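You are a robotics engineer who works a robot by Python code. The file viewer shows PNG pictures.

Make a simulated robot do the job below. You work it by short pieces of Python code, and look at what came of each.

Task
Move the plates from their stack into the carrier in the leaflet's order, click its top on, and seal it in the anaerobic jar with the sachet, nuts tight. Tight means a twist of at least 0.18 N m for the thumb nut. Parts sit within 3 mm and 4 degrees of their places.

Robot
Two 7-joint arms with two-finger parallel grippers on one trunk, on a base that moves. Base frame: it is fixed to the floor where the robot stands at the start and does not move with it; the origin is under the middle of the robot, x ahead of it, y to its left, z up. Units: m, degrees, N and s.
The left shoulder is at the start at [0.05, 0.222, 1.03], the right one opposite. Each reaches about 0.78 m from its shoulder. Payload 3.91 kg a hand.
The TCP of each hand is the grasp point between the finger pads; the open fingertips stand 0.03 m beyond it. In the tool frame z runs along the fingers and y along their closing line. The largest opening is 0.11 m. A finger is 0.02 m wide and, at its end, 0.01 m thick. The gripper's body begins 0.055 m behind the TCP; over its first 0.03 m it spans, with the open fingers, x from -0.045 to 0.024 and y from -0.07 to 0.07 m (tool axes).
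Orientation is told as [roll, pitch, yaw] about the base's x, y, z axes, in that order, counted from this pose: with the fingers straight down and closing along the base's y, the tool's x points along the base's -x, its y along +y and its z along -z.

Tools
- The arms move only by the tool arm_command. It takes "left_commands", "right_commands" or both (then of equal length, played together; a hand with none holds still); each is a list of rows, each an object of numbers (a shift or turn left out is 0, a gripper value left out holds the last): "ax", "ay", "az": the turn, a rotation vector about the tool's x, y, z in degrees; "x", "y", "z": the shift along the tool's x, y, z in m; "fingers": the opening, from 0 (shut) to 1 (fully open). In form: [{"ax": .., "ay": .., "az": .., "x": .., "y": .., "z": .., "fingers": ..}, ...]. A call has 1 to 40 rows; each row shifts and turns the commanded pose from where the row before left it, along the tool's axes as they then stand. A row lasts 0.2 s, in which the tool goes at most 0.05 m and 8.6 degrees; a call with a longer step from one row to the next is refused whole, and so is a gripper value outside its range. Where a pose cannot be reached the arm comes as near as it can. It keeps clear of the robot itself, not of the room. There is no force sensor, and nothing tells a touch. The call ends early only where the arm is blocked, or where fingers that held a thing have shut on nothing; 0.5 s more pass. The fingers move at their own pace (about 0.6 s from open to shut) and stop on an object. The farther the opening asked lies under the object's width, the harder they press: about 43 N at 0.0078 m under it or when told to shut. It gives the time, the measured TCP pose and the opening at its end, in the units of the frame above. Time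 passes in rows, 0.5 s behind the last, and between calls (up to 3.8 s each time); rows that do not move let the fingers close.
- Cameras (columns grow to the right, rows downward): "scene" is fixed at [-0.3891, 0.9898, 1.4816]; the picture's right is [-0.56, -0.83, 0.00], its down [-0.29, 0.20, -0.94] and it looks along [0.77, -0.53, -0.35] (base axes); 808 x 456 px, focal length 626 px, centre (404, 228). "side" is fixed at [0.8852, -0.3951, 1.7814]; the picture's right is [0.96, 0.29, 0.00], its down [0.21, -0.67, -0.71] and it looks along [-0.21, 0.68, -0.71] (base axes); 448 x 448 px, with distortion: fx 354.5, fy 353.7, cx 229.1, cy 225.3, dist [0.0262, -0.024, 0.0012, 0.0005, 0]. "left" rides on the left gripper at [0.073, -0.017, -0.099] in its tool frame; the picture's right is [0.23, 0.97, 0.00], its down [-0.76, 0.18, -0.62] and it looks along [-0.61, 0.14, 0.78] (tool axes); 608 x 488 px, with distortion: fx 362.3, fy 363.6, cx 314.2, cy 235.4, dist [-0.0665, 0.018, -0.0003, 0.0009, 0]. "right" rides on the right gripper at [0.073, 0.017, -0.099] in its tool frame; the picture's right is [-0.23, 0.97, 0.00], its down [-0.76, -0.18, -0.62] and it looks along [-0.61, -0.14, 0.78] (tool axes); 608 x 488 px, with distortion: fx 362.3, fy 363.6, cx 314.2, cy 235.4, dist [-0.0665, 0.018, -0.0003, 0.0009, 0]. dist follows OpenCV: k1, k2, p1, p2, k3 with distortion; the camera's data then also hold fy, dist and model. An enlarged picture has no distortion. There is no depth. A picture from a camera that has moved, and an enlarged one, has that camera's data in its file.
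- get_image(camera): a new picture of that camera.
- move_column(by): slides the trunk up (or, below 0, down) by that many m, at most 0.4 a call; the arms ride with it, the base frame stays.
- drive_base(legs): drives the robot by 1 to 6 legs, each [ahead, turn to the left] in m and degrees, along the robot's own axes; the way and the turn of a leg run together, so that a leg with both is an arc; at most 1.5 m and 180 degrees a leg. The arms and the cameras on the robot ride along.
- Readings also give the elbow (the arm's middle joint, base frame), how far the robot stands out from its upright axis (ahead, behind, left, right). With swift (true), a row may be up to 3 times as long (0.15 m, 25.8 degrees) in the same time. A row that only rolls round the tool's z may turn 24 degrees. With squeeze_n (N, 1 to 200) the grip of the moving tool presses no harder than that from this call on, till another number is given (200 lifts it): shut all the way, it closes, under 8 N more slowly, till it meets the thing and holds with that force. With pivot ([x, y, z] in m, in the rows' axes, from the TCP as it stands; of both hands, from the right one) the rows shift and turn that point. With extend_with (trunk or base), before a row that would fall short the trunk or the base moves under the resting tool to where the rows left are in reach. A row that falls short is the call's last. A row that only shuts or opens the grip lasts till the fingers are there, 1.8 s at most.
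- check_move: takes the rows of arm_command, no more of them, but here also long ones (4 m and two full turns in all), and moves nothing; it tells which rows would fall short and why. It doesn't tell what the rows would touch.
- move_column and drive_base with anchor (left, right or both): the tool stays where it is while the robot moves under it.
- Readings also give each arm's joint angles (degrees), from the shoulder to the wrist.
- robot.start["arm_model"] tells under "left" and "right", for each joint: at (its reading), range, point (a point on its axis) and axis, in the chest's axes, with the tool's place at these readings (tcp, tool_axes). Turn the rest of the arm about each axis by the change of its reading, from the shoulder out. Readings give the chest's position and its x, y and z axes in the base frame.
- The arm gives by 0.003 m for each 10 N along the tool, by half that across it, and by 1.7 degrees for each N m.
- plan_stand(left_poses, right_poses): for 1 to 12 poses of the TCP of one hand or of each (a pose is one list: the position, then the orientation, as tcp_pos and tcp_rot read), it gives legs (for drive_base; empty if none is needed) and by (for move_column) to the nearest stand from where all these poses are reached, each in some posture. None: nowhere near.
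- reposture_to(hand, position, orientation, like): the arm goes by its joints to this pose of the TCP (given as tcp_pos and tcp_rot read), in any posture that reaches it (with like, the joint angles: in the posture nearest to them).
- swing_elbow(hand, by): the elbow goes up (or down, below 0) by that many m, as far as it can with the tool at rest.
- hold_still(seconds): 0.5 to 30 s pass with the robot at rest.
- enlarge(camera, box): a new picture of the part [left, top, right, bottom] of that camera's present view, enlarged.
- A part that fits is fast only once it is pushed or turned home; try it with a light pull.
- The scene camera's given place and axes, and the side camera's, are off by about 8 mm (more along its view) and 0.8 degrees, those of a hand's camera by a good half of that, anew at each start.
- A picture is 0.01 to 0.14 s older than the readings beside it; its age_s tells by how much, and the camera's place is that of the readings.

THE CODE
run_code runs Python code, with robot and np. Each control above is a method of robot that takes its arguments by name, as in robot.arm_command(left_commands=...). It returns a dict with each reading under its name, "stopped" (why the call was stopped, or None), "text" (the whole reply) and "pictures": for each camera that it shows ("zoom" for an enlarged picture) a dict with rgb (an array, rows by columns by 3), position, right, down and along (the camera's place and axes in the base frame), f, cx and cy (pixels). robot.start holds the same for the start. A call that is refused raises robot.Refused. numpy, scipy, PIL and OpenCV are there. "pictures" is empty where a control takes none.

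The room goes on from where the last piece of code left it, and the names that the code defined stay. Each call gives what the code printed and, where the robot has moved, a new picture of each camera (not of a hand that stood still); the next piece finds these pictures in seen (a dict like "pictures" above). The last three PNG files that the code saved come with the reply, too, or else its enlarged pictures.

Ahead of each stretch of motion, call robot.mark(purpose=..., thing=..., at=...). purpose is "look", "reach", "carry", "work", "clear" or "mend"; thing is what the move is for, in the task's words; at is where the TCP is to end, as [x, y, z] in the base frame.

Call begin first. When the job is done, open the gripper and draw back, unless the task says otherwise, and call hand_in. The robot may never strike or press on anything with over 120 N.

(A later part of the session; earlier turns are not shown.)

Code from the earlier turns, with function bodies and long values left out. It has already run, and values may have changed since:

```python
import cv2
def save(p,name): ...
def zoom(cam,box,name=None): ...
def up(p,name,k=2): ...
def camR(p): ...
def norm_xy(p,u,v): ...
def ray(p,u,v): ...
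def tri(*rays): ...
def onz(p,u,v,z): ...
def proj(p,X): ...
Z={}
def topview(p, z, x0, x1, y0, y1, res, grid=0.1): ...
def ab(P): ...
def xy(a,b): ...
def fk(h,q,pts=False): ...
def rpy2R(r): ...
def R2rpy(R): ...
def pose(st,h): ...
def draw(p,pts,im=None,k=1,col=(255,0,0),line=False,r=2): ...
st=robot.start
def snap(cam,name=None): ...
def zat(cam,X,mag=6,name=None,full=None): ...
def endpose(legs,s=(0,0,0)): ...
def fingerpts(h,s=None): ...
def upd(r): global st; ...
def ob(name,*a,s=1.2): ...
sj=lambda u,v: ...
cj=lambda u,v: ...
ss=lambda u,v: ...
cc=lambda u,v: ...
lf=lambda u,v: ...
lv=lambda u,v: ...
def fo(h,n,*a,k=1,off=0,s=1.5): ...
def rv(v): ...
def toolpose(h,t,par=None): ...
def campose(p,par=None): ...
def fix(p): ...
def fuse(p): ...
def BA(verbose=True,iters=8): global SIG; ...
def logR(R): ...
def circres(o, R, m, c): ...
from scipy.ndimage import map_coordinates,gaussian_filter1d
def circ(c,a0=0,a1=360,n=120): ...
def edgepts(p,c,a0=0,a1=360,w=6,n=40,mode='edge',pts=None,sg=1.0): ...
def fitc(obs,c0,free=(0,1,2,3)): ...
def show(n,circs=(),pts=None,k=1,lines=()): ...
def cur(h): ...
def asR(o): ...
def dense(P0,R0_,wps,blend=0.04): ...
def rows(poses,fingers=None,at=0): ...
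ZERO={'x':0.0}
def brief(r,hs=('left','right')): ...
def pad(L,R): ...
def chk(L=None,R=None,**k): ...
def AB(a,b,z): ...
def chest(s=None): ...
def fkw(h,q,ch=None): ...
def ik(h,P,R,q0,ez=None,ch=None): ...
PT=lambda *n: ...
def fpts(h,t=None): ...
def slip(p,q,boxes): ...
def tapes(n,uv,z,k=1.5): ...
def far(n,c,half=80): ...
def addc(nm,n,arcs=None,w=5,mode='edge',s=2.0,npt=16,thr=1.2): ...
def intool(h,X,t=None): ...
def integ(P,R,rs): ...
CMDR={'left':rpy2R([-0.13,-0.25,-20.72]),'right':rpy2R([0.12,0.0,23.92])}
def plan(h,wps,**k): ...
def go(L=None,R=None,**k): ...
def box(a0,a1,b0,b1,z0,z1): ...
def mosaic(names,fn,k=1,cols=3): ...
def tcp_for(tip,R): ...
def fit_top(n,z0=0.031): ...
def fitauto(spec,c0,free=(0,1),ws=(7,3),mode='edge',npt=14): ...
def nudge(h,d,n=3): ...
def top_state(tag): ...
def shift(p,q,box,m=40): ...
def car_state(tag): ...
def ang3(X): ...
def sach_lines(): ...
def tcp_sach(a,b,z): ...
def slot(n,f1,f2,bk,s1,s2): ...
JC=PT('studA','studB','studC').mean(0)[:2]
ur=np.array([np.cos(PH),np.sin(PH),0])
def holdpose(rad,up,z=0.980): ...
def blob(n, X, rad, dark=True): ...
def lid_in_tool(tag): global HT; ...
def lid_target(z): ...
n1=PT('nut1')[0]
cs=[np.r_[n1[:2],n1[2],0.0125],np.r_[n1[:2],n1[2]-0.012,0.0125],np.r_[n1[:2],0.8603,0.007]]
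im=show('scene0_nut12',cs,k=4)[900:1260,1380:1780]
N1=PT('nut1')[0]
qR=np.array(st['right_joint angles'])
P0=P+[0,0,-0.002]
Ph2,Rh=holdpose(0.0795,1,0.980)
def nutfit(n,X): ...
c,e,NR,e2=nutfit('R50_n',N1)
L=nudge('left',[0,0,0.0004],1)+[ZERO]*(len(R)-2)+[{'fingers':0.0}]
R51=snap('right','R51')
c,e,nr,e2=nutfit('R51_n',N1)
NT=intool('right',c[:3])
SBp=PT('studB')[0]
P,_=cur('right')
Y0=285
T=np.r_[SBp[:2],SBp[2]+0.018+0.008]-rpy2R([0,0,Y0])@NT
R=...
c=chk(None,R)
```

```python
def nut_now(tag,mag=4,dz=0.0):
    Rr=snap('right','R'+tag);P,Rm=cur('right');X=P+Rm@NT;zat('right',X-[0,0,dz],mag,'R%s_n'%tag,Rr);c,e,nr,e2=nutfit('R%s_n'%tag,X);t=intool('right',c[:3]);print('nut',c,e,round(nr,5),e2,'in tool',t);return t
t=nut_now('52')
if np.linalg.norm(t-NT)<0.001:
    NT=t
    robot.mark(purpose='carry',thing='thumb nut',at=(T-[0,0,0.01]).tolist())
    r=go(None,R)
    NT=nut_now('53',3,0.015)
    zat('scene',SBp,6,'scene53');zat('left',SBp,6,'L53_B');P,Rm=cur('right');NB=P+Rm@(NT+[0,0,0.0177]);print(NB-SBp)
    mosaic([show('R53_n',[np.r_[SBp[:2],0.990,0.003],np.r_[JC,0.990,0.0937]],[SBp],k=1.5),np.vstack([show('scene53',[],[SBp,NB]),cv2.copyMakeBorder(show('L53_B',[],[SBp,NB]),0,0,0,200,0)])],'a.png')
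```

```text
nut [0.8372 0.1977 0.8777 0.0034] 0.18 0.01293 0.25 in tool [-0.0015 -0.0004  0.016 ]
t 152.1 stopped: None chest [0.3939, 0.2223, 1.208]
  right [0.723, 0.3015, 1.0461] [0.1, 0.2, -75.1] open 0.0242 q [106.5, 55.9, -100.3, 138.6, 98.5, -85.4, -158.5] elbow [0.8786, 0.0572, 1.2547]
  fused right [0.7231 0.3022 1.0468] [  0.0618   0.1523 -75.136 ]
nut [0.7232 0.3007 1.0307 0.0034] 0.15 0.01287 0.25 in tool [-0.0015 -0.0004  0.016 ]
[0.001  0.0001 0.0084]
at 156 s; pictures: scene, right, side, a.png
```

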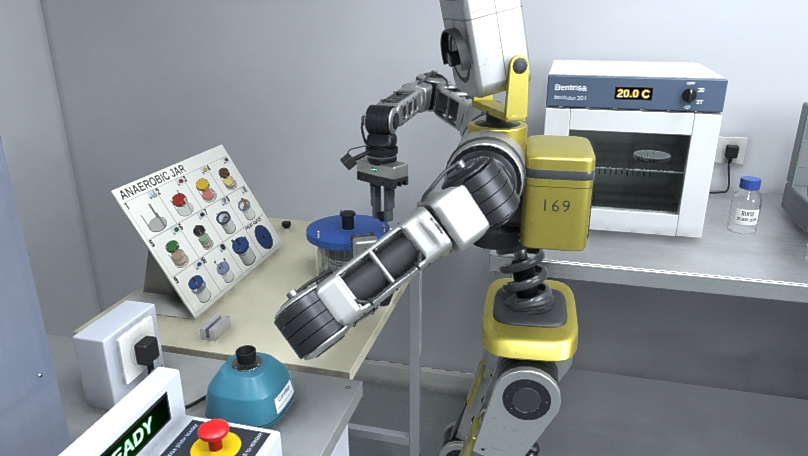

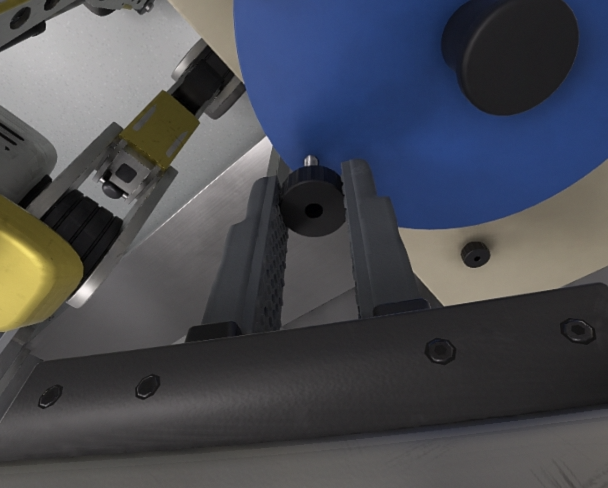

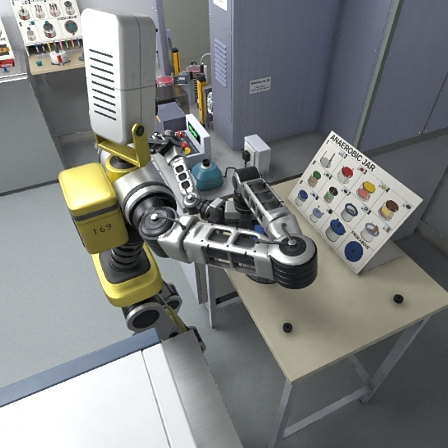

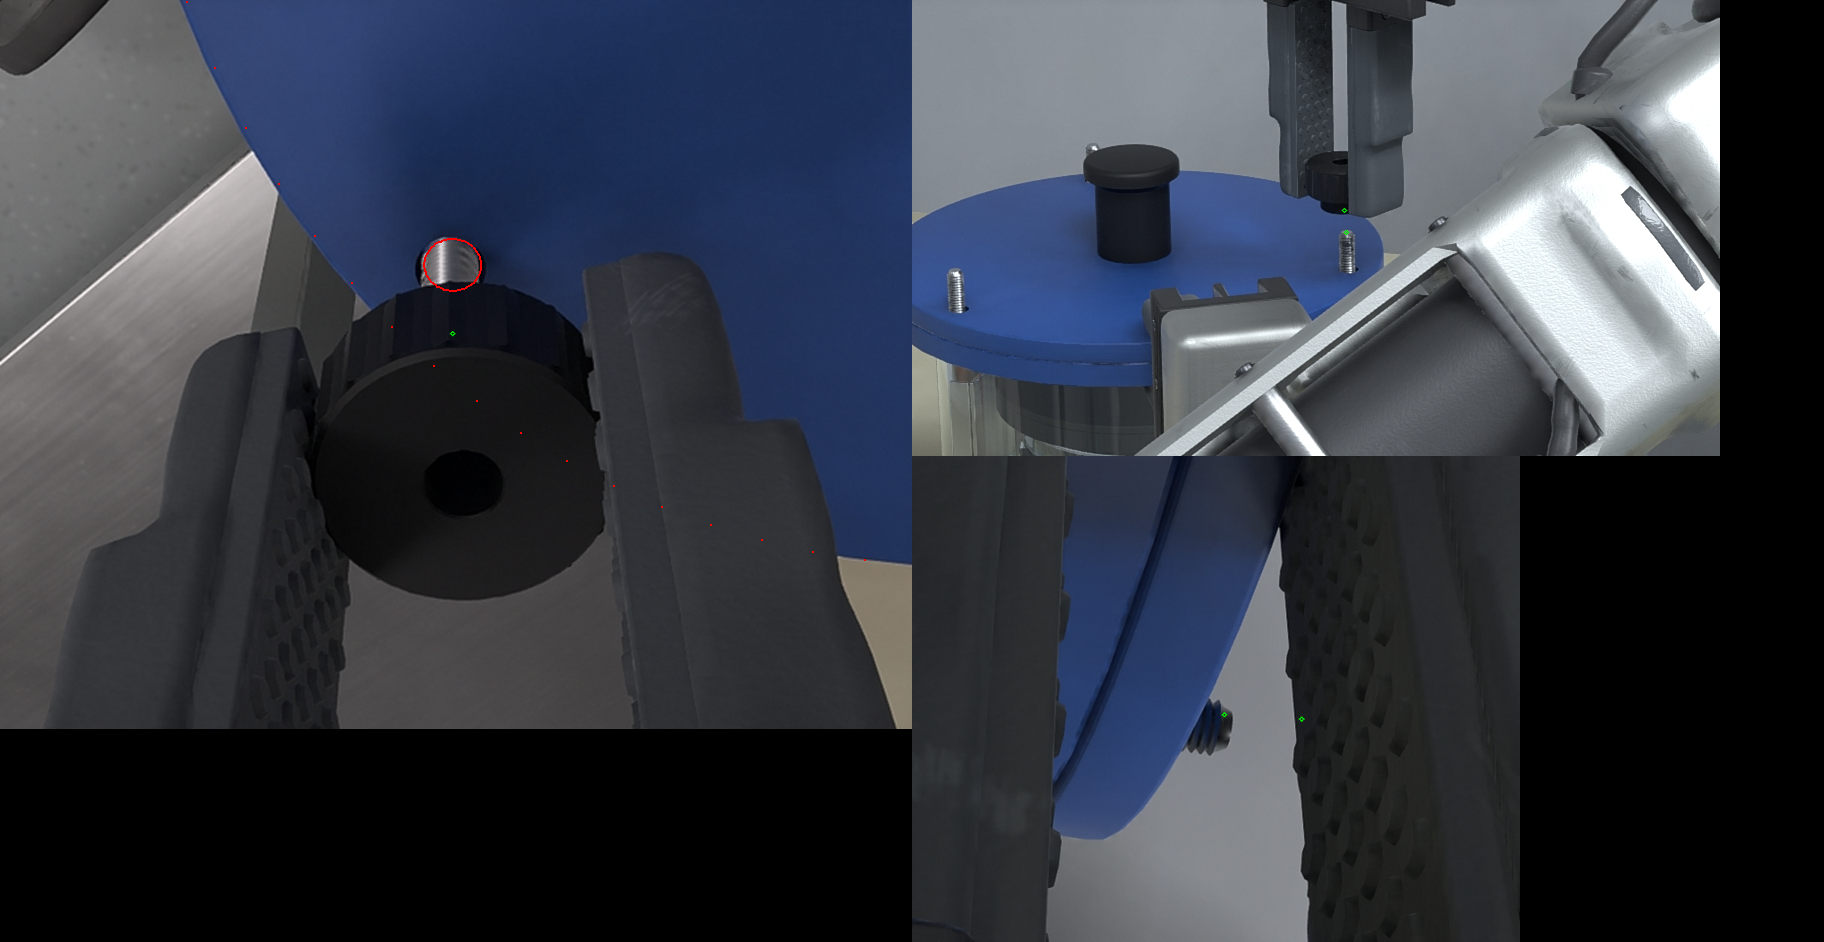

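```python
LIDC=np.r_[JC,0.9897,0.0937]
def rimfit(p,free=(0,1,2)):
    # lid rim seen by the right camera; gives the hand's reading error against the lid
    rgb=p['rgb'].astype(float);bl=np.clip((rgb[...,2]-rgb[...,0])*2.0+60,0,255);q=dict(p);q['rgb']=np.dstack([bl]*3);Z['_t']=q
    c=LIDC.copy();f=fix(q);dark=(rgb.sum(2)<230)&(rgb[...,2]-rgb[...,0]<22)
    o=st['right_opening']/2;P,Rm=toolpose('right',p['t']);mask=np.zeros(bl.shape,np.uint8)
    hull=proj(f,np.array([[x,y*(o+0.017),z] for x in(-.012,.012) for y in(-1,1) for z in(0.034,-0.055)])@Rm.T+P)
    cv2.fillConvexPoly(mask,cv2.convexHull(hull.astype(np.int32)),1);cv2.fillConvexPoly(mask,np.array([[0,360],[608,275],[608,488],[0,488]],np.int32),1)
    for w in(8,3):
        uv=edgepts('_t',c,0,358,w,180)
        if len(uv)<8: return None
        uv=uv[mask[uv[:,1].astype(int),uv[:,0].astype(int)]==0]
        g=np.hypot(*np.gradient(cv2.GaussianBlur(bl,(0,0),1)));uv=uv[g[uv[:,1].astype(int),uv[:,0].astype(int)]>15]
        if len(uv)<8: return None
        c,e=fitc([('_t',uv)],c,free)
    return c-LIDC,len(uv),e
print(rimfit(Z['R53']),rimfit(Z['R53'],(0,1)))
s=onz(fix('R53_n'),450/1.5,266/1.5,0.990);print(s-SBp,s-NB)
d=(s-NB)[:2]
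r=go(None,nudge('right',[*(0.8*d),-0.007],3))
NT=nut_now('54',3,0.015);print(rimfit(Z['R54']),rimfit(Z['R54'],(0,1)))
zat('scene',SBp,6,'scene54');zat('left',SBp,6,'L54_B');P,Rm=cur('right');NB=P+Rm@(NT+[0,0,0.0177]);print(NB-SBp)
mosaic([cv2.resize(Z['scene54']['rgb'][150:312,330:532],None,fx=3,fy=3,interpolation=cv2.INTER_CUBIC),'L54_B'],'a.png')
```

```text
(array([-0.0007,  0.0003,  0.0005,  0.    ]), 51, 0.03) (array([-0.0007, -0.0002,  0.    ,  0.    ]), 52, 0.24)
[-0.0003 -0.0001 -0.0147] [-0.0013 -0.0002 -0.023 ]
t 158.5 stopped: None chest [0.3939, 0.2223, 1.2079]
  right [0.7216, 0.3003, 1.0418] [0.0, 0.1, -75.3] open 0.024 q [105.6, 55.8, -100.8, 139.0, 97.2, -84.8, -157.8] elbow [0.8793, 0.0614, 1.2538]
  fused right [0.7212 0.3018 1.0411] [  0.072    0.1051 -75.2681]
nut [0.7212 0.3003 1.0251 0.0034] 0.26 0.01286 0.29 in tool [-0.0015 -0.0004  0.016 ]
(array([-0.0011,  0.0003,  0.001 ,  0.    ]), 48, 0.01) (array([-0.0011, -0.0007,  0.    ,  0.    ]), 50, 0.28)
[-0.001  -0.0003  0.0028]
at 162 s; pictures: scene, right, side, a.png
```

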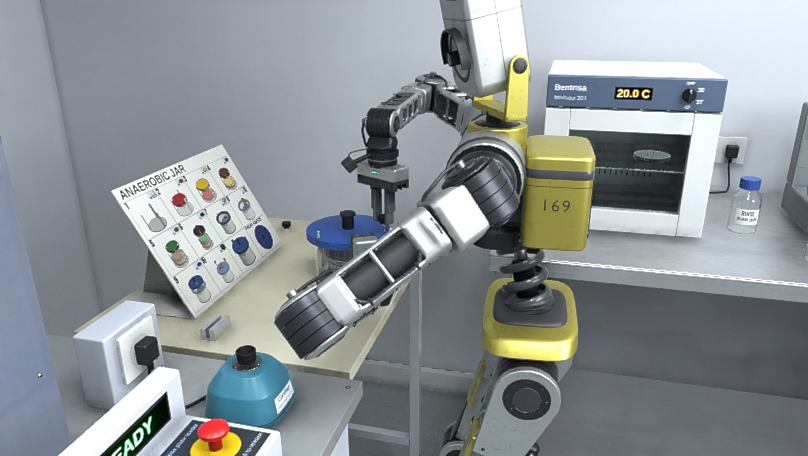

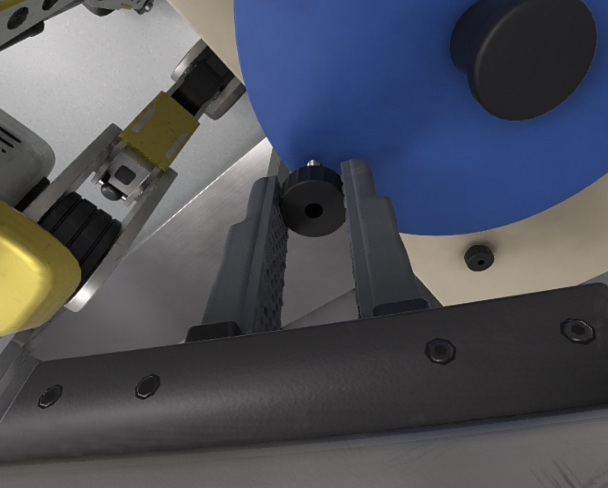

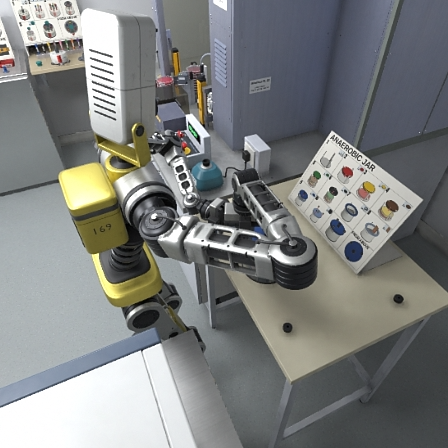

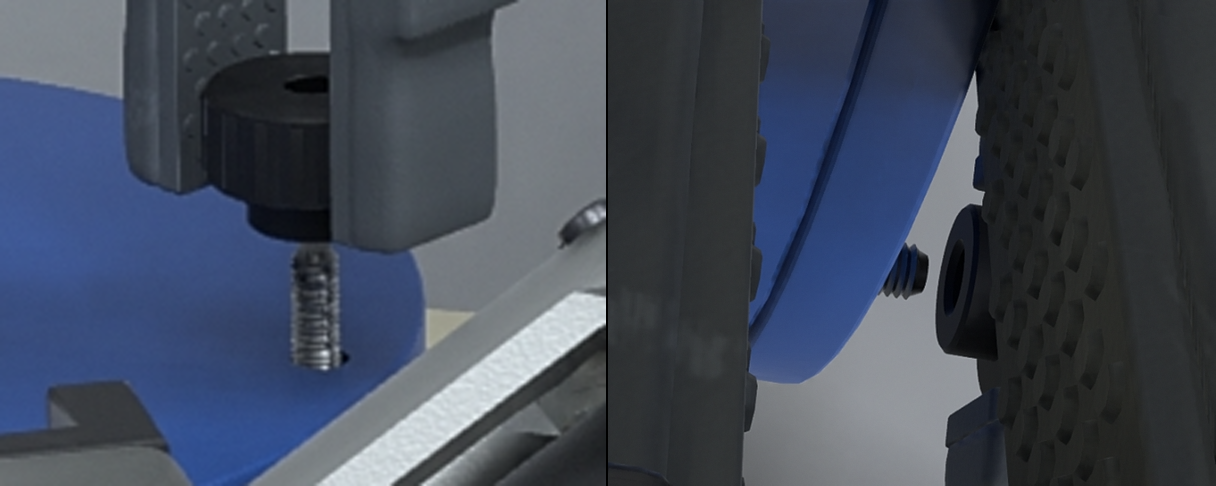

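```python
def truepos(tag):
    p=snap('right','R'+tag);f=rimfit(p);P,Rm=cur('right')
    if f is None or f[1]<20 or np.abs(f[0]).max()>0.004: print('  no rim fit',f);return P,Rm
    return P-f[0][:3],Rm
def report(tag,S_):
    P,Rm=truepos(tag);nb=P+Rm@NT-[0,0,0.0177];print('  nut foot - stud tip, mm',((nb-S_)*1000).round(2),'yaw',R2rpy(Rm)[2].round(2));return nb[2]-S_[2]
z0=report('54',SBp);cmd=z0
for i,dz in enumerate((0.007,0.004,0.003)):
    r=go(None,nudge('right',[0,0,-dz],2));cmd-=dz;z=report('55%d'%i,SBp);print('  commanded',round(cmd*1000,2))
    if z-cmd>0.0013 or r['stopped']:break
zat('scene',SBp,6,'scene55');zat('left',SBp,6,'L55_B');nut_now('55',3,0.015)
mosaic([cv2.resize(Z['scene55']['rgb'][150:312,330:532],None,fx=3,fy=3,interpolation=cv2.INTER_CUBIC),'L55_B','R55_n'],'a.png')
```

```text
nut foot - stud tip, mm [ 0.11 -0.67  1.71] yaw -75.27
t 165.8 stopped: None chest [0.3941, 0.2222, 1.2079]
  right [0.7209, 0.3009, 1.0327] [0.2, -0.1, -75.2] open 0.024 q [104.5, 55.4, -101.6, 139.0, 95.5, -84.2, -157.4] elbow [0.8801, 0.0614, 1.2502]
  fused right [0.721  0.3016 1.0322] [  0.1524  -0.0384 -75.2212]
  nut foot - stud tip, mm [-0.07 -0.48 -6.61] yaw -75.22
  commanded -5.29
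t 167.9 stopped: None chest [0.3941, 0.2221, 1.208]
  right [0.721, 0.3007, 1.0298] [0.1, 0.0, -75.3] open 0.024 q [103.9, 55.4, -102.0, 139.1, 94.6, -83.9, -157.2] elbow [0.8779, 0.0622, 1.2492]
  fused right [0.7207 0.3016 1.0291] [  0.1013   0.0088 -75.288 ]
  nut foot - stud tip, mm [ -0.3   -0.64 -10.5 ] yaw -75.29
  commanded -9.29
t 169.9 stopped: None chest [0.3939, 0.2221, 1.2078]
  right [0.7215, 0.3001, 1.0269] [0.1, 0.1, -75.3] open 0.0239 q [105.0, 55.5, -103.7, 139.2, 94.5, -82.8, -157.4] elbow [0.8782, 0.0624, 1.2505]
  fused right [0.7218 0.3013 1.0269] [  0.1172   0.1146 -75.2677]
  nut foot - stud tip, mm [  0.1   -1.17 -12.62] yaw -75.27
  commanded -12.29
nut [0.7219 0.2998 1.0109 0.0034] 0.23 0.01294 0.2 in tool [-0.0014 -0.0003  0.016 ]
at 174 s; pictures: scene, right, side, a.png
```

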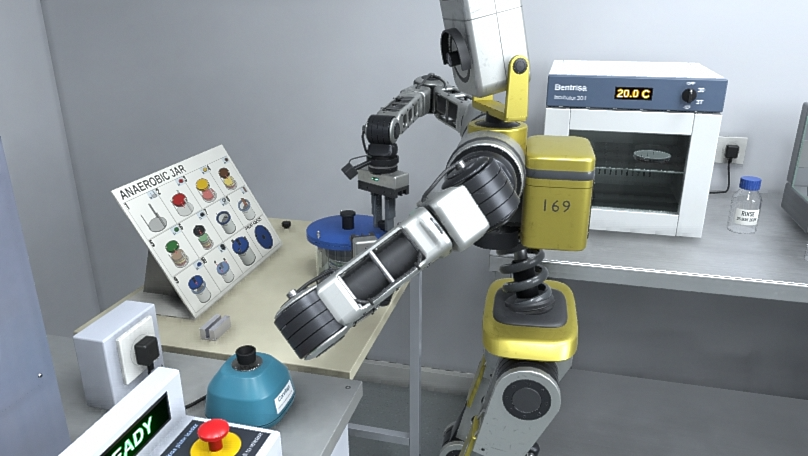

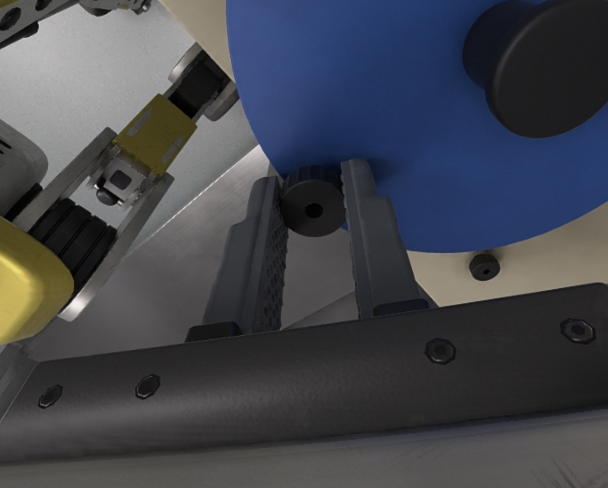

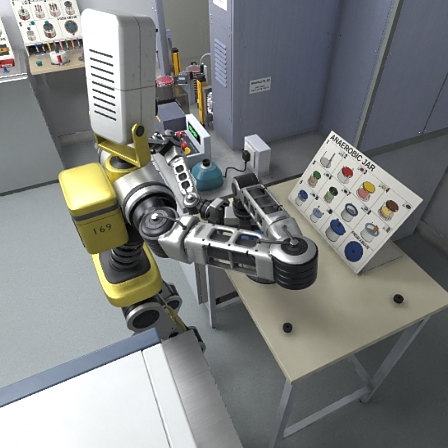

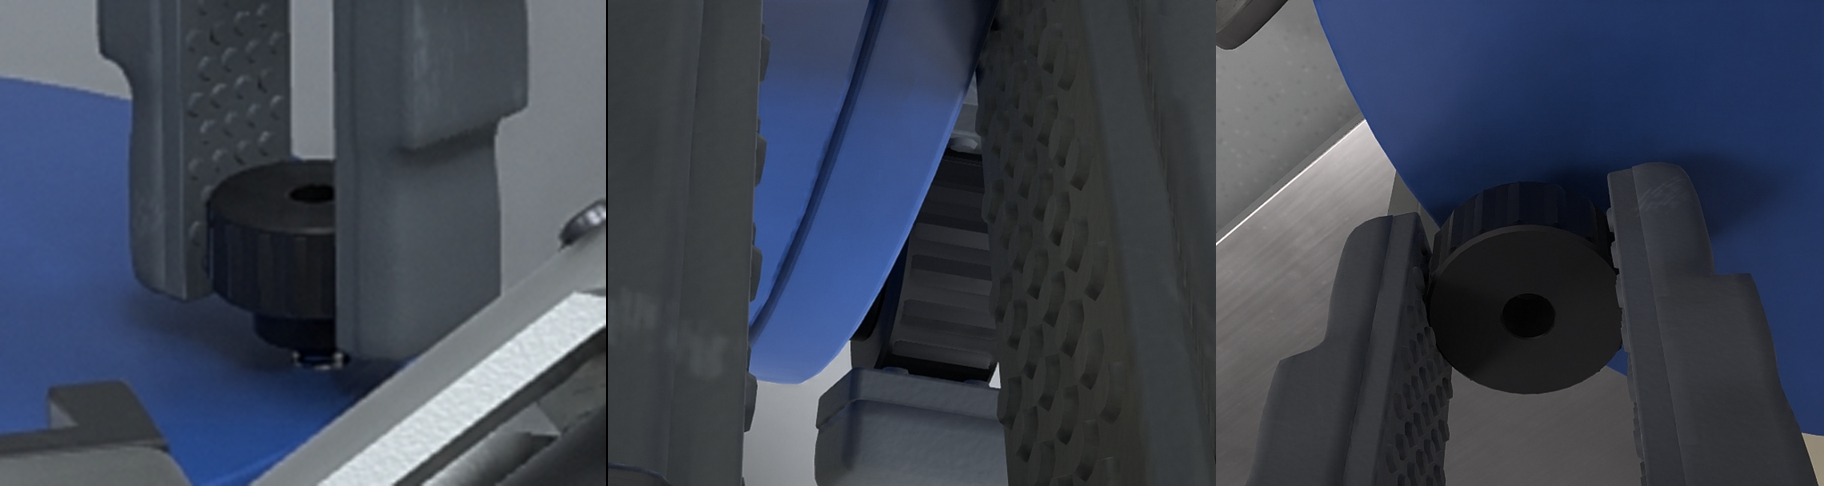

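```python
BN=[254,150,374,246]
def nutpic(tag):
    p=zoom('right',BN);p.update(cam='right',t=st['t']);Z['N'+tag]=p;return p
def bright(p,g=3.0): return np.clip(p['rgb'].astype(float)*g,0,255).astype(np.uint8)
def turn(deg,step=20,pre=(),**k):
    n=max(1,int(np.ceil(abs(deg)/step)))
    return go(None,list(pre)+[{'az':deg/n}]*n,pivot=[float(NT[0]),float(NT[1]),0.0],**k)
def scz(n): return cv2.resize(Z[n]['rgb'][150:312,330:532],None,fx=3,fy=3,interpolation=cv2.INTER_CUBIC)
nutpic('55');GAIN=0.0
robot.mark(purpose='work',thing='thumb nut',at=(cur('right')[0]-[0,0,0.003]).tolist())
r=turn(160,pre=[{'z':0.002}]);report('56',SBp);print('cmd yaw',R2rpy(CMDR['right']))
nutpic('56');zat('scene',SBp,6,'scene56');zat('left',SBp,6,'L56_B');nut_now('56',3,0.015)
mosaic([bright(Z['N55']),bright(Z['N56']),scz('scene56')],'a.png')
```

```text
t 178.9 stopped: None chest [0.3937, 0.2224, 1.208]
  right [0.722, 0.3, 1.027] [-0.1, -0.2, 125.1] open 0.0238 q [107.2, 55.5, -106.3, 139.3, 94.8, -81.3, 2.0] elbow [0.879, 0.0573, 1.2609]
  fused right [0.7222 0.3005 1.0265] [ -0.1036  -0.1453 125.0096]
  nut foot - stud tip, mm [  0.31   1.86 -12.8 ] yaw 125.01
cmd yaw [ -0.0819  -0.0155 124.8335]
nut [0.7215 0.3022 1.0105 0.0036] 0.12 0.01283 0.29 in tool [-0.0017 -0.0004  0.016 ]
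at 184 s; pictures: scene, right, side, a.png
```

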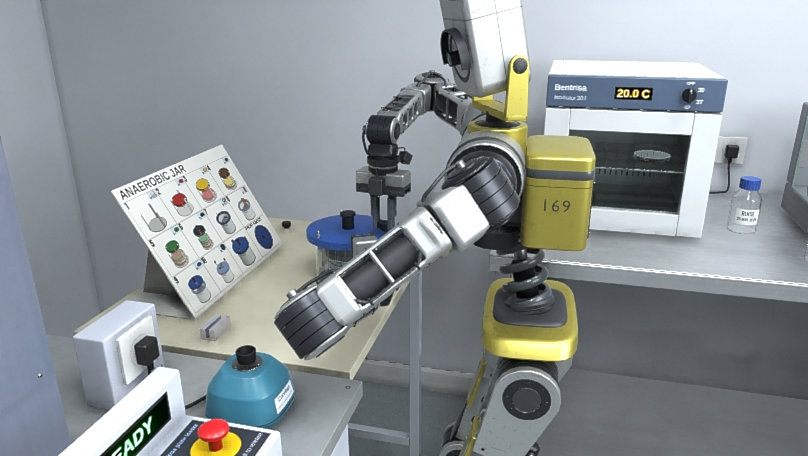

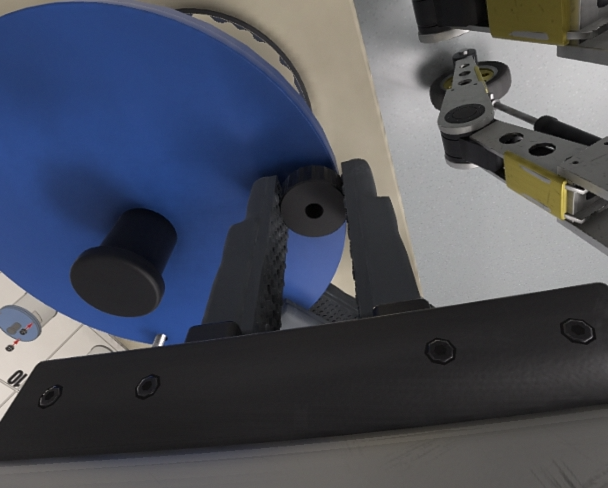

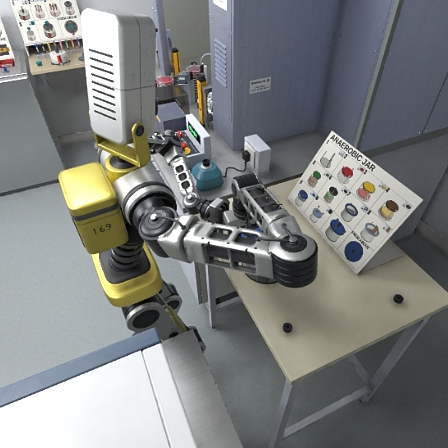

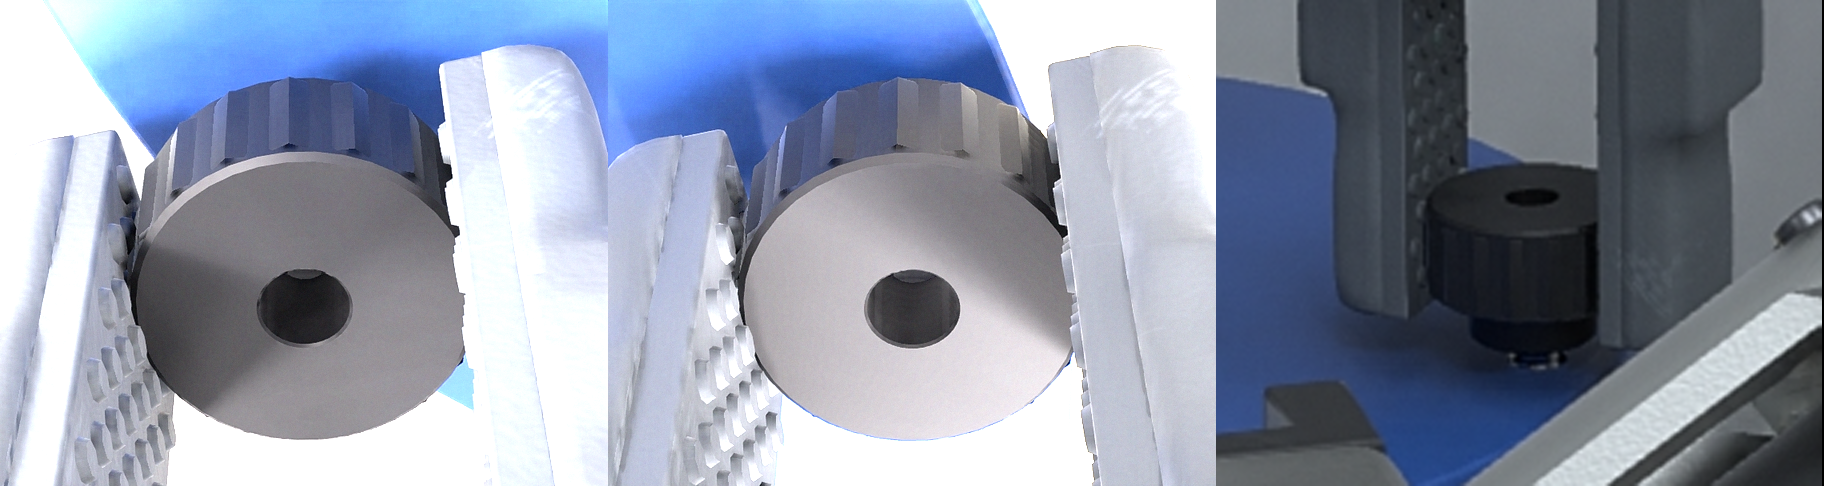

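```python
r=turn(164,step=23.5);report('57',SBp);print('cmd yaw',R2rpy(CMDR['right']))
nutpic('57');zat('scene',SBp,6,'scene57');zat('left',SBp,6,'L57_B')
mosaic([bright(Z['N57']),scz('scene57'),bright(Z['L55_B']),bright(Z['L56_B']),bright(Z['L57_B'])],'a.png')
```

```text
t 187.3 stopped: None chest [0.394, 0.2219, 1.2079]
  right [0.7209, 0.3003, 1.0266] [0.1, -0.2, -38.8] open 0.0238 q [110.9, 54.2, -110.4, 139.2, 95.5, -79.0, 166.1] elbow [0.8744, 0.0631, 1.2677]
  fused right [0.7209 0.3004 1.0256] [  0.0986  -0.1967 -38.8044]
  no rim fit (array([-0.0039,  0.0035,  0.0073,  0.    ]), 16, 0.13)
  nut foot - stud tip, mm [ -0.28  -1.48 -12.73] yaw -38.8
cmd yaw [  0.083   -0.0076 -39.1666]
at 191 s; pictures: scene, right, side, a.png
```

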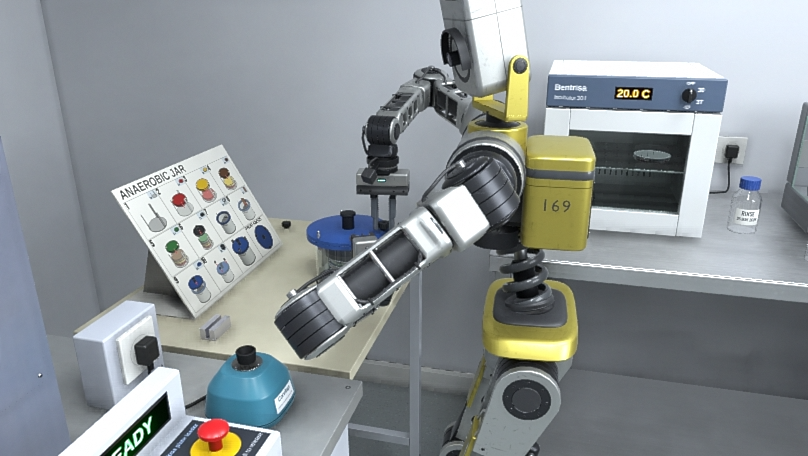

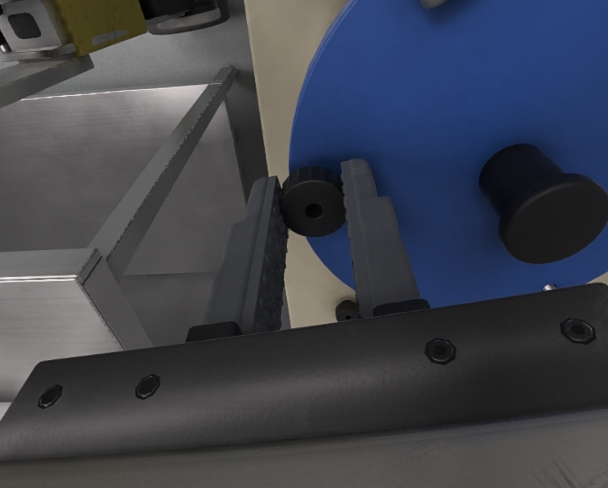

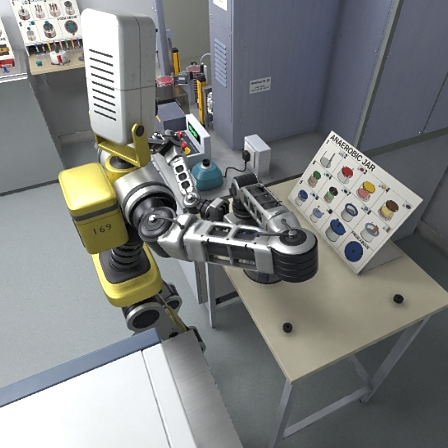

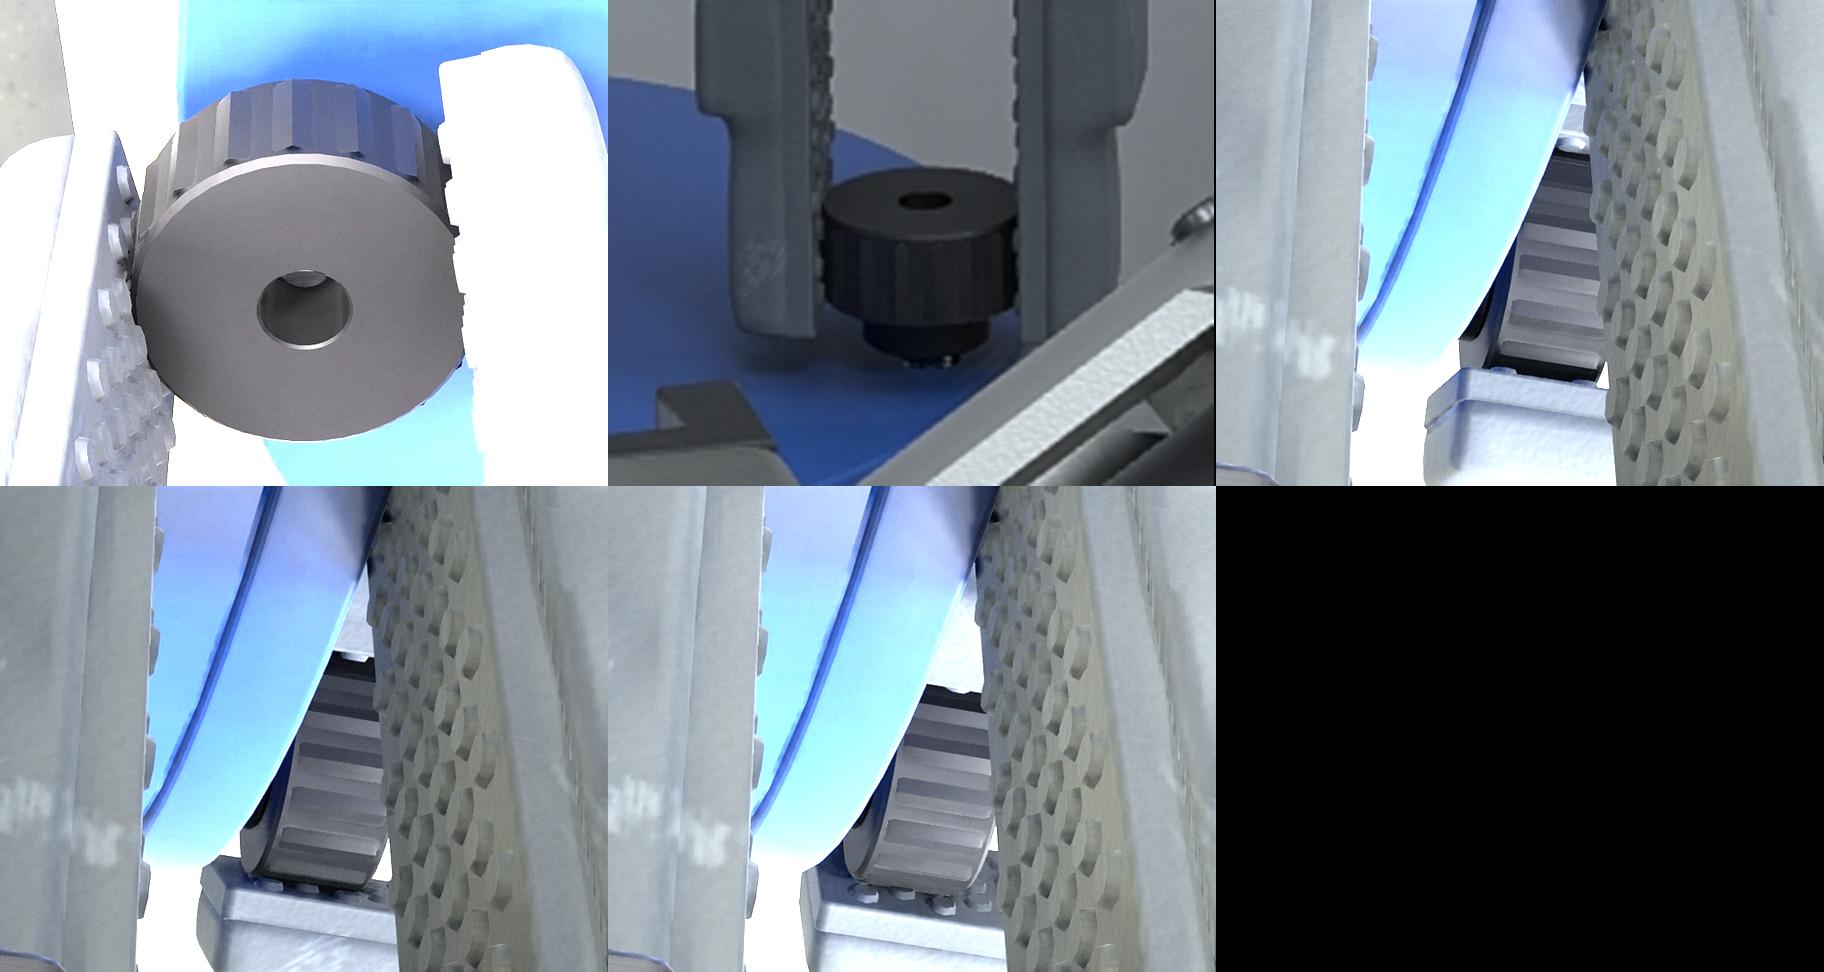

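```python
def rewind(shift=None,sq=20,qmin=-166):
    deg=st['right_joint angles'][6]-qmin;n=int(np.ceil(deg/23.9))
    R=[{'fingers':0.33}]+([shift] if shift else [])+[{'az':-deg/n}]*n+[{'fingers':0.0}]
    return go(None,R,squeeze_n=sq)
def nut_h(S_,tag,z0):
    # height of the nut's top, from the scene camera, with the nut on the stud's axis
    zat('scene',S_,6,'scene'+tag);q=fix('scene'+tag);im=cv2.GaussianBlur(q['rgb'].astype(float).sum(2),(0,0),0.6);best=[]
    zs=z0+np.arange(-0.003,0.003,0.00005)
    for z in zs:
        sm=lambda r_:map_coordinates(im,(proj(q,circ([*S_[:2],z,r_],n=36))-0.5).T[::-1],order=1).mean()
        best.append(sm(0.0052)-(sm(0.002)+sm(0.001))/2)
    return zs[np.argmax(best)]
print(nut_h(SBp,'57',1.010))
r=rewind({'x':-0.0016,'y':-0.0003})
def nut_xy(tag,z):
    global NT
    P,Rm=cur('right');NT=np.array([0,0,P[2]-z]);NT=nut_now(tag);return NT
zn=nut_h(SBp,'58',1.010);print(zn);nut_xy('58',zn);nutpic('58')
NT[:2]=np.clip(NT[:2],-0.001,0.001)*[0.7,0]
r=turn(332,step=23.9);nutpic('59');print('cmd yaw',R2rpy(CMDR['right']),nut_h(SBp,'59',1.009))
mosaic([bright(Z['N58']),bright(Z['N59']),scz('scene59')],'a.png')
```

```text
1.0107
t 198.3 stopped: None chest [0.394, 0.2223, 1.2078]
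  right [0.721, 0.2991, 1.0253] [0.1, 0.0, -66.9] open 0.0244 q [104.2, 55.6, -103.6, 139.4, 93.7, -82.8, -165.6] elbow [0.8835, 0.0584, 1.2508]
  fused right [0.7212 0.3002 1.0242] [  0.0919   0.0244 -66.894 ]
1.0107
nut [0.7212 0.2996 1.0107 0.0034] 0.1 0.01289 0.26 in tool [-0.0005 -0.0003  0.0135]
t 204.7 stopped: None chest [0.3935, 0.2224, 1.2071]
  right [0.7209, 0.3014, 1.0236] [0.0, -0.1, -39.2] open 0.0245 q [110.7, 54.3, -110.5, 139.3, 95.2, -78.8, 166.4] elbow [0.8781, 0.0646, 1.2685]
  fused right [0.7213 0.3012 1.0228] [ -0.0614  -0.0941 -39.2377]
cmd yaw [  0.083   -0.0078 -39.0666] 1.00985
at 207 s; pictures: scene, side, a.png
```

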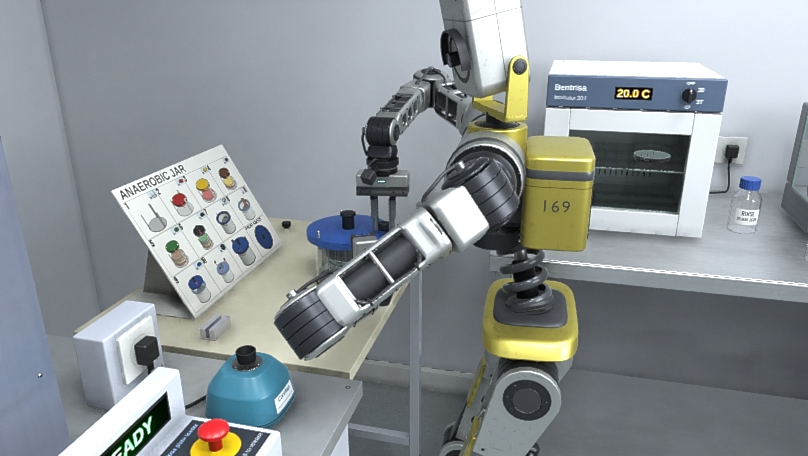

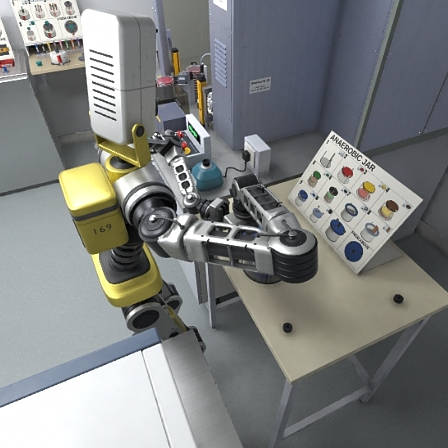

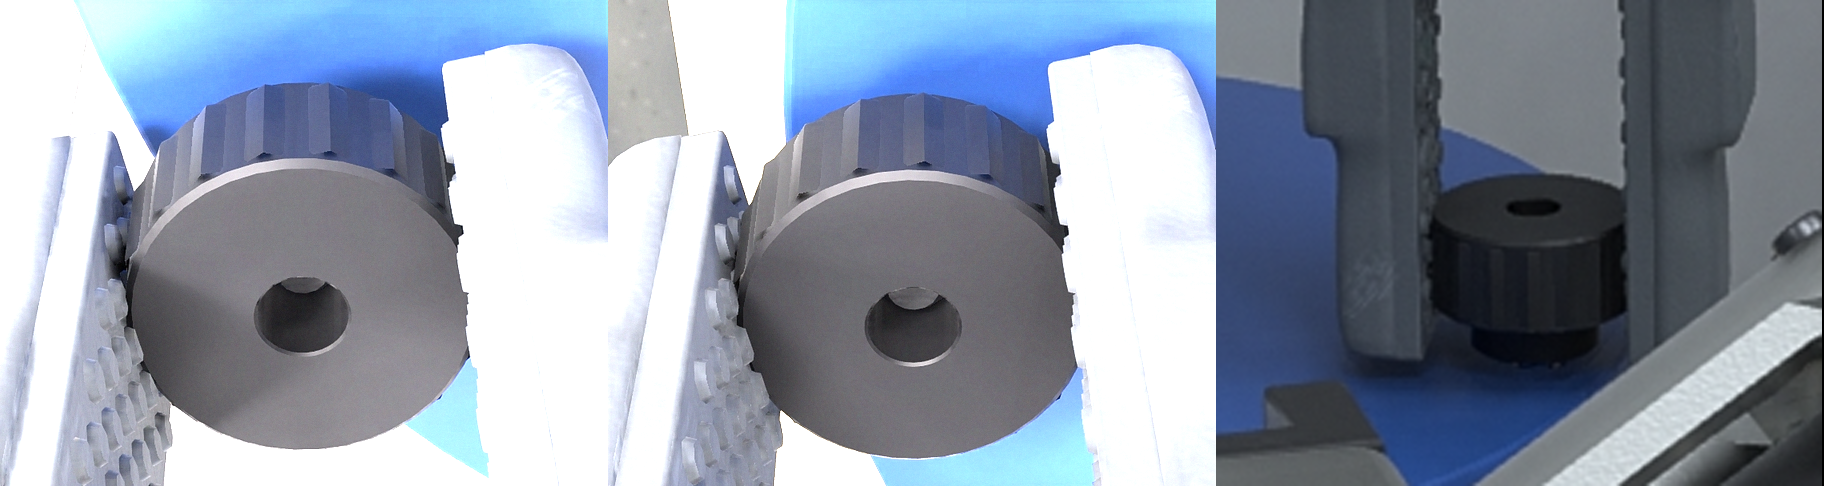

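```python
def stroke(S_,tag,z0,sq=20,deg=332):
    global NT
    r=rewind(sq=sq)
    if r['stopped'] or not 0.022<r['right_opening']<0.027: raise RuntimeError('grip')
    nutpic(tag+'a');y0=R2rpy(cur('right')[1])[2]-R2rpy(CMDR['right'])[2]
    r=go(None,[{'az':deg/np.ceil(deg/23.9)}]*int(np.ceil(deg/23.9)));nutpic(tag+'b');z=nut_h(S_,tag,z0)
    print('== nut top',round(z,5),'yaw lag before/after',round(y0,2),round(R2rpy(cur('right')[1])[2]-R2rpy(CMDR['right'])[2],2));return z
z=stroke(SBp,'60',1.009)
mosaic([bright(Z['N60a']),bright(Z['N60b']),scz('scene60')],'a.png')
```

```text
t 213.2 stopped: None chest [0.3933, 0.2219, 1.2078]
  right [0.7211, 0.3, 1.0241] [0.1, -0.1, -66.7] open 0.025 q [104.0, 55.6, -103.6, 139.3, 93.6, -82.9, -165.8] elbow [0.8817, 0.0612, 1.2447]
  fused right [0.7213 0.3004 1.0232] [  0.1192  -0.0778 -66.7036]
t 217.9 stopped: None chest [0.3932, 0.2237, 1.2074]
  right [0.7212, 0.2999, 1.0226] [-0.1, -0.1, -38.6] open 0.0245 q [109.7, 54.8, -109.6, 139.3, 95.0, -79.4, 165.6] elbow [0.8765, 0.0605, 1.263]
  fused right [0.7214 0.3004 1.0226] [ -0.1114  -0.0398 -38.6346]
== nut top 1.0089 yaw lag before/after -0.04 0.03
at 220 s; pictures: scene, side, a.png
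```

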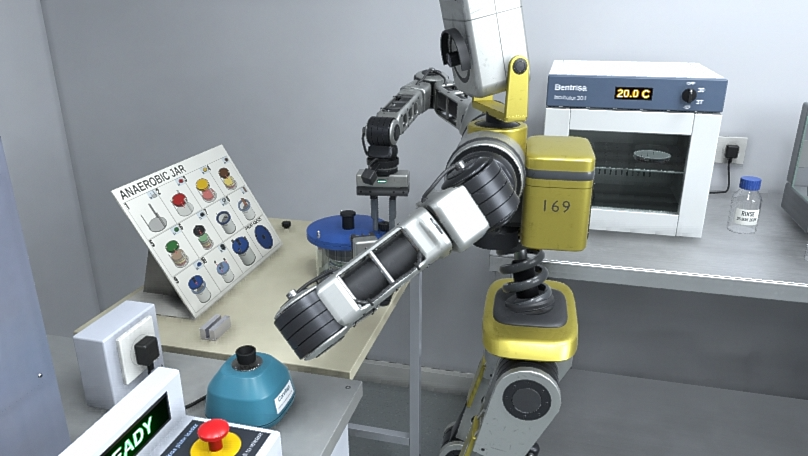

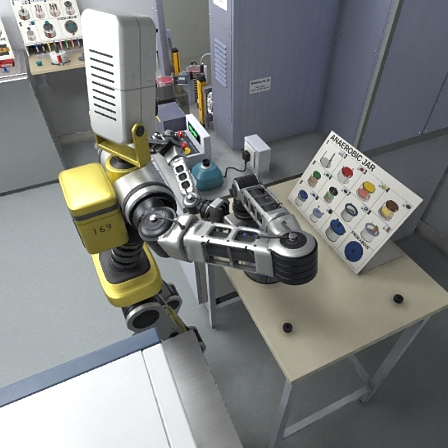

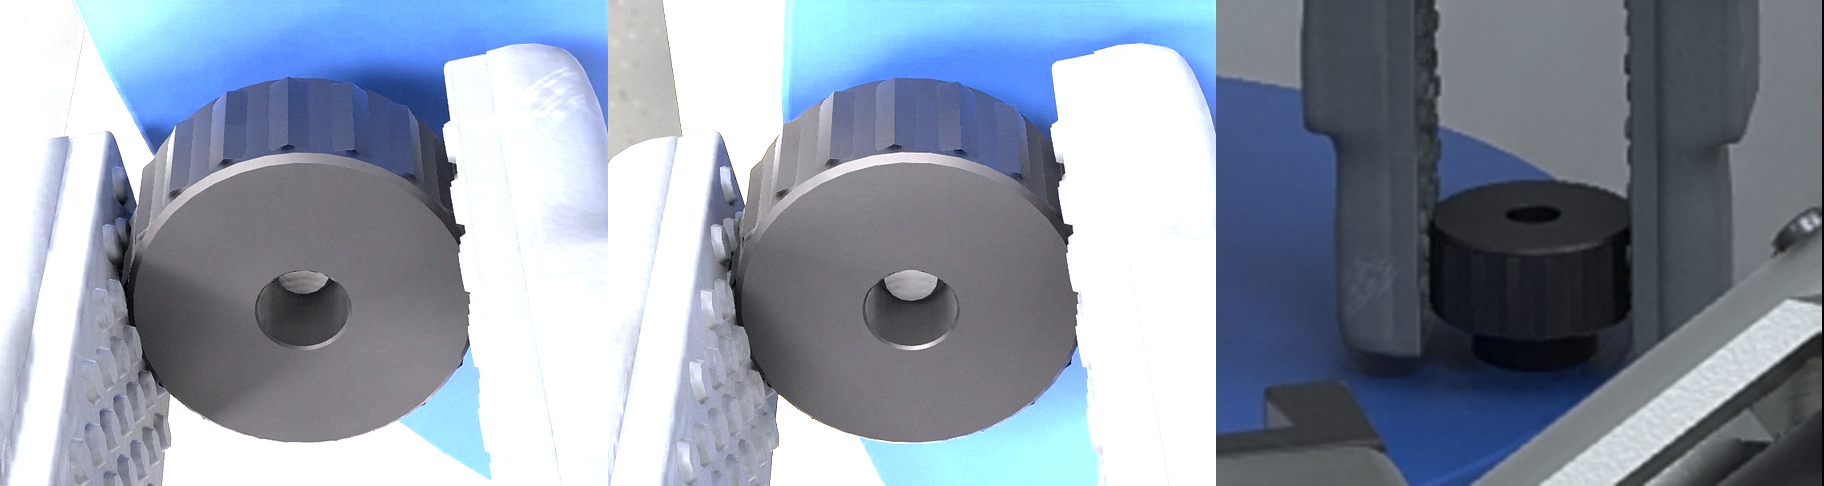

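```python
def lag(): return (R2rpy(cur('right')[1])[2]-R2rpy(CMDR['right'])[2]+180)%360-180
def roll(deg,step=23.9,**k):
    n=int(np.ceil(abs(deg)/step));return go(None,[{'az':deg/n}]*n,**k)
r=rewind(sq=20);ims=[bright(nutpic('61'))];print('lag',lag());tot=988
for i,d in enumerate((165,70,48,48)):
    r=roll(d);tot+=d;ims.append(bright(nutpic('61%d'%i)));z=nut_h(SBp,'61%d'%i,1.008);print('== total',tot,'top',round(z,5),'lag',round(lag(),2))
    if lag()>0.4 or r['stopped']:break
mosaic(ims+[scz('scene61%d'%i)],'a.png')
```

```text
t 226.6 stopped: None chest [0.3937, 0.2221, 1.2073]
  right [0.7211, 0.2999, 1.0231] [0.0, 0.1, -67.0] open 0.0251 q [103.5, 55.9, -102.9, 139.4, 93.5, -83.0, -165.7] elbow [0.8795, 0.0602, 1.2452]
  fused right [0.7211 0.3002 1.0229] [ -0.0054   0.1233 -67.0473]
lag 0.019215916700716207
t 229.8 stopped: None chest [0.3937, 0.2225, 1.207]
  right [0.721, 0.3, 1.0226] [-0.1, -0.2, 128.2] open 0.0251 q [106.1, 55.5, -105.8, 139.5, 94.0, -81.4, -0.8] elbow [0.8805, 0.0601, 1.252]
  fused right [0.7211 0.2999 1.0224] [ -0.0902  -0.1814 128.1411]
== total 1153 top 1.0084 lag 0.21
t 232.8 stopped: None chest [0.3943, 0.2222, 1.2088]
  right [0.7211, 0.3, 1.0224] [0.1, 0.1, 58.2] open 0.0251 q [107.1, 55.1, -107.1, 139.3, 94.2, -80.7, 69.0] elbow [0.8811, 0.0615, 1.2595]
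  fused right [0.7216 0.3002 1.0224] [ 0.0435  0.0888 58.1588]
== total 1223 top 1.00545 lag 0.23
t 236.3 stopped: None chest [0.394, 0.2228, 1.2086]
  right [0.7211, 0.3, 1.0223] [0.1, 0.0, 10.0] open 0.0251 q [109.1, 54.9, -109.1, 139.3, 94.7, -79.6, 116.9] elbow [0.8765, 0.0597, 1.2663]
  fused right [0.7212 0.3006 1.0219] [ 0.0729  0.0062 10.0656]
== total 1271 top 1.008 lag 0.13
t 239.3 stopped: None chest [0.3941, 0.2227, 1.2089]
  right [0.7211, 0.2999, 1.0222] [0.1, 0.1, -37.8] open 0.0251 q [109.9, 54.7, -110.0, 139.4, 94.7, -79.0, 164.9] elbow [0.875, 0.0632, 1.2671]
  fused right [0.7212 0.3007 1.0222] [  0.0851   0.0736 -37.8513]
== total 1319 top 1.00805 lag 0.22
at 241 s; pictures: scene, side, a.png
```

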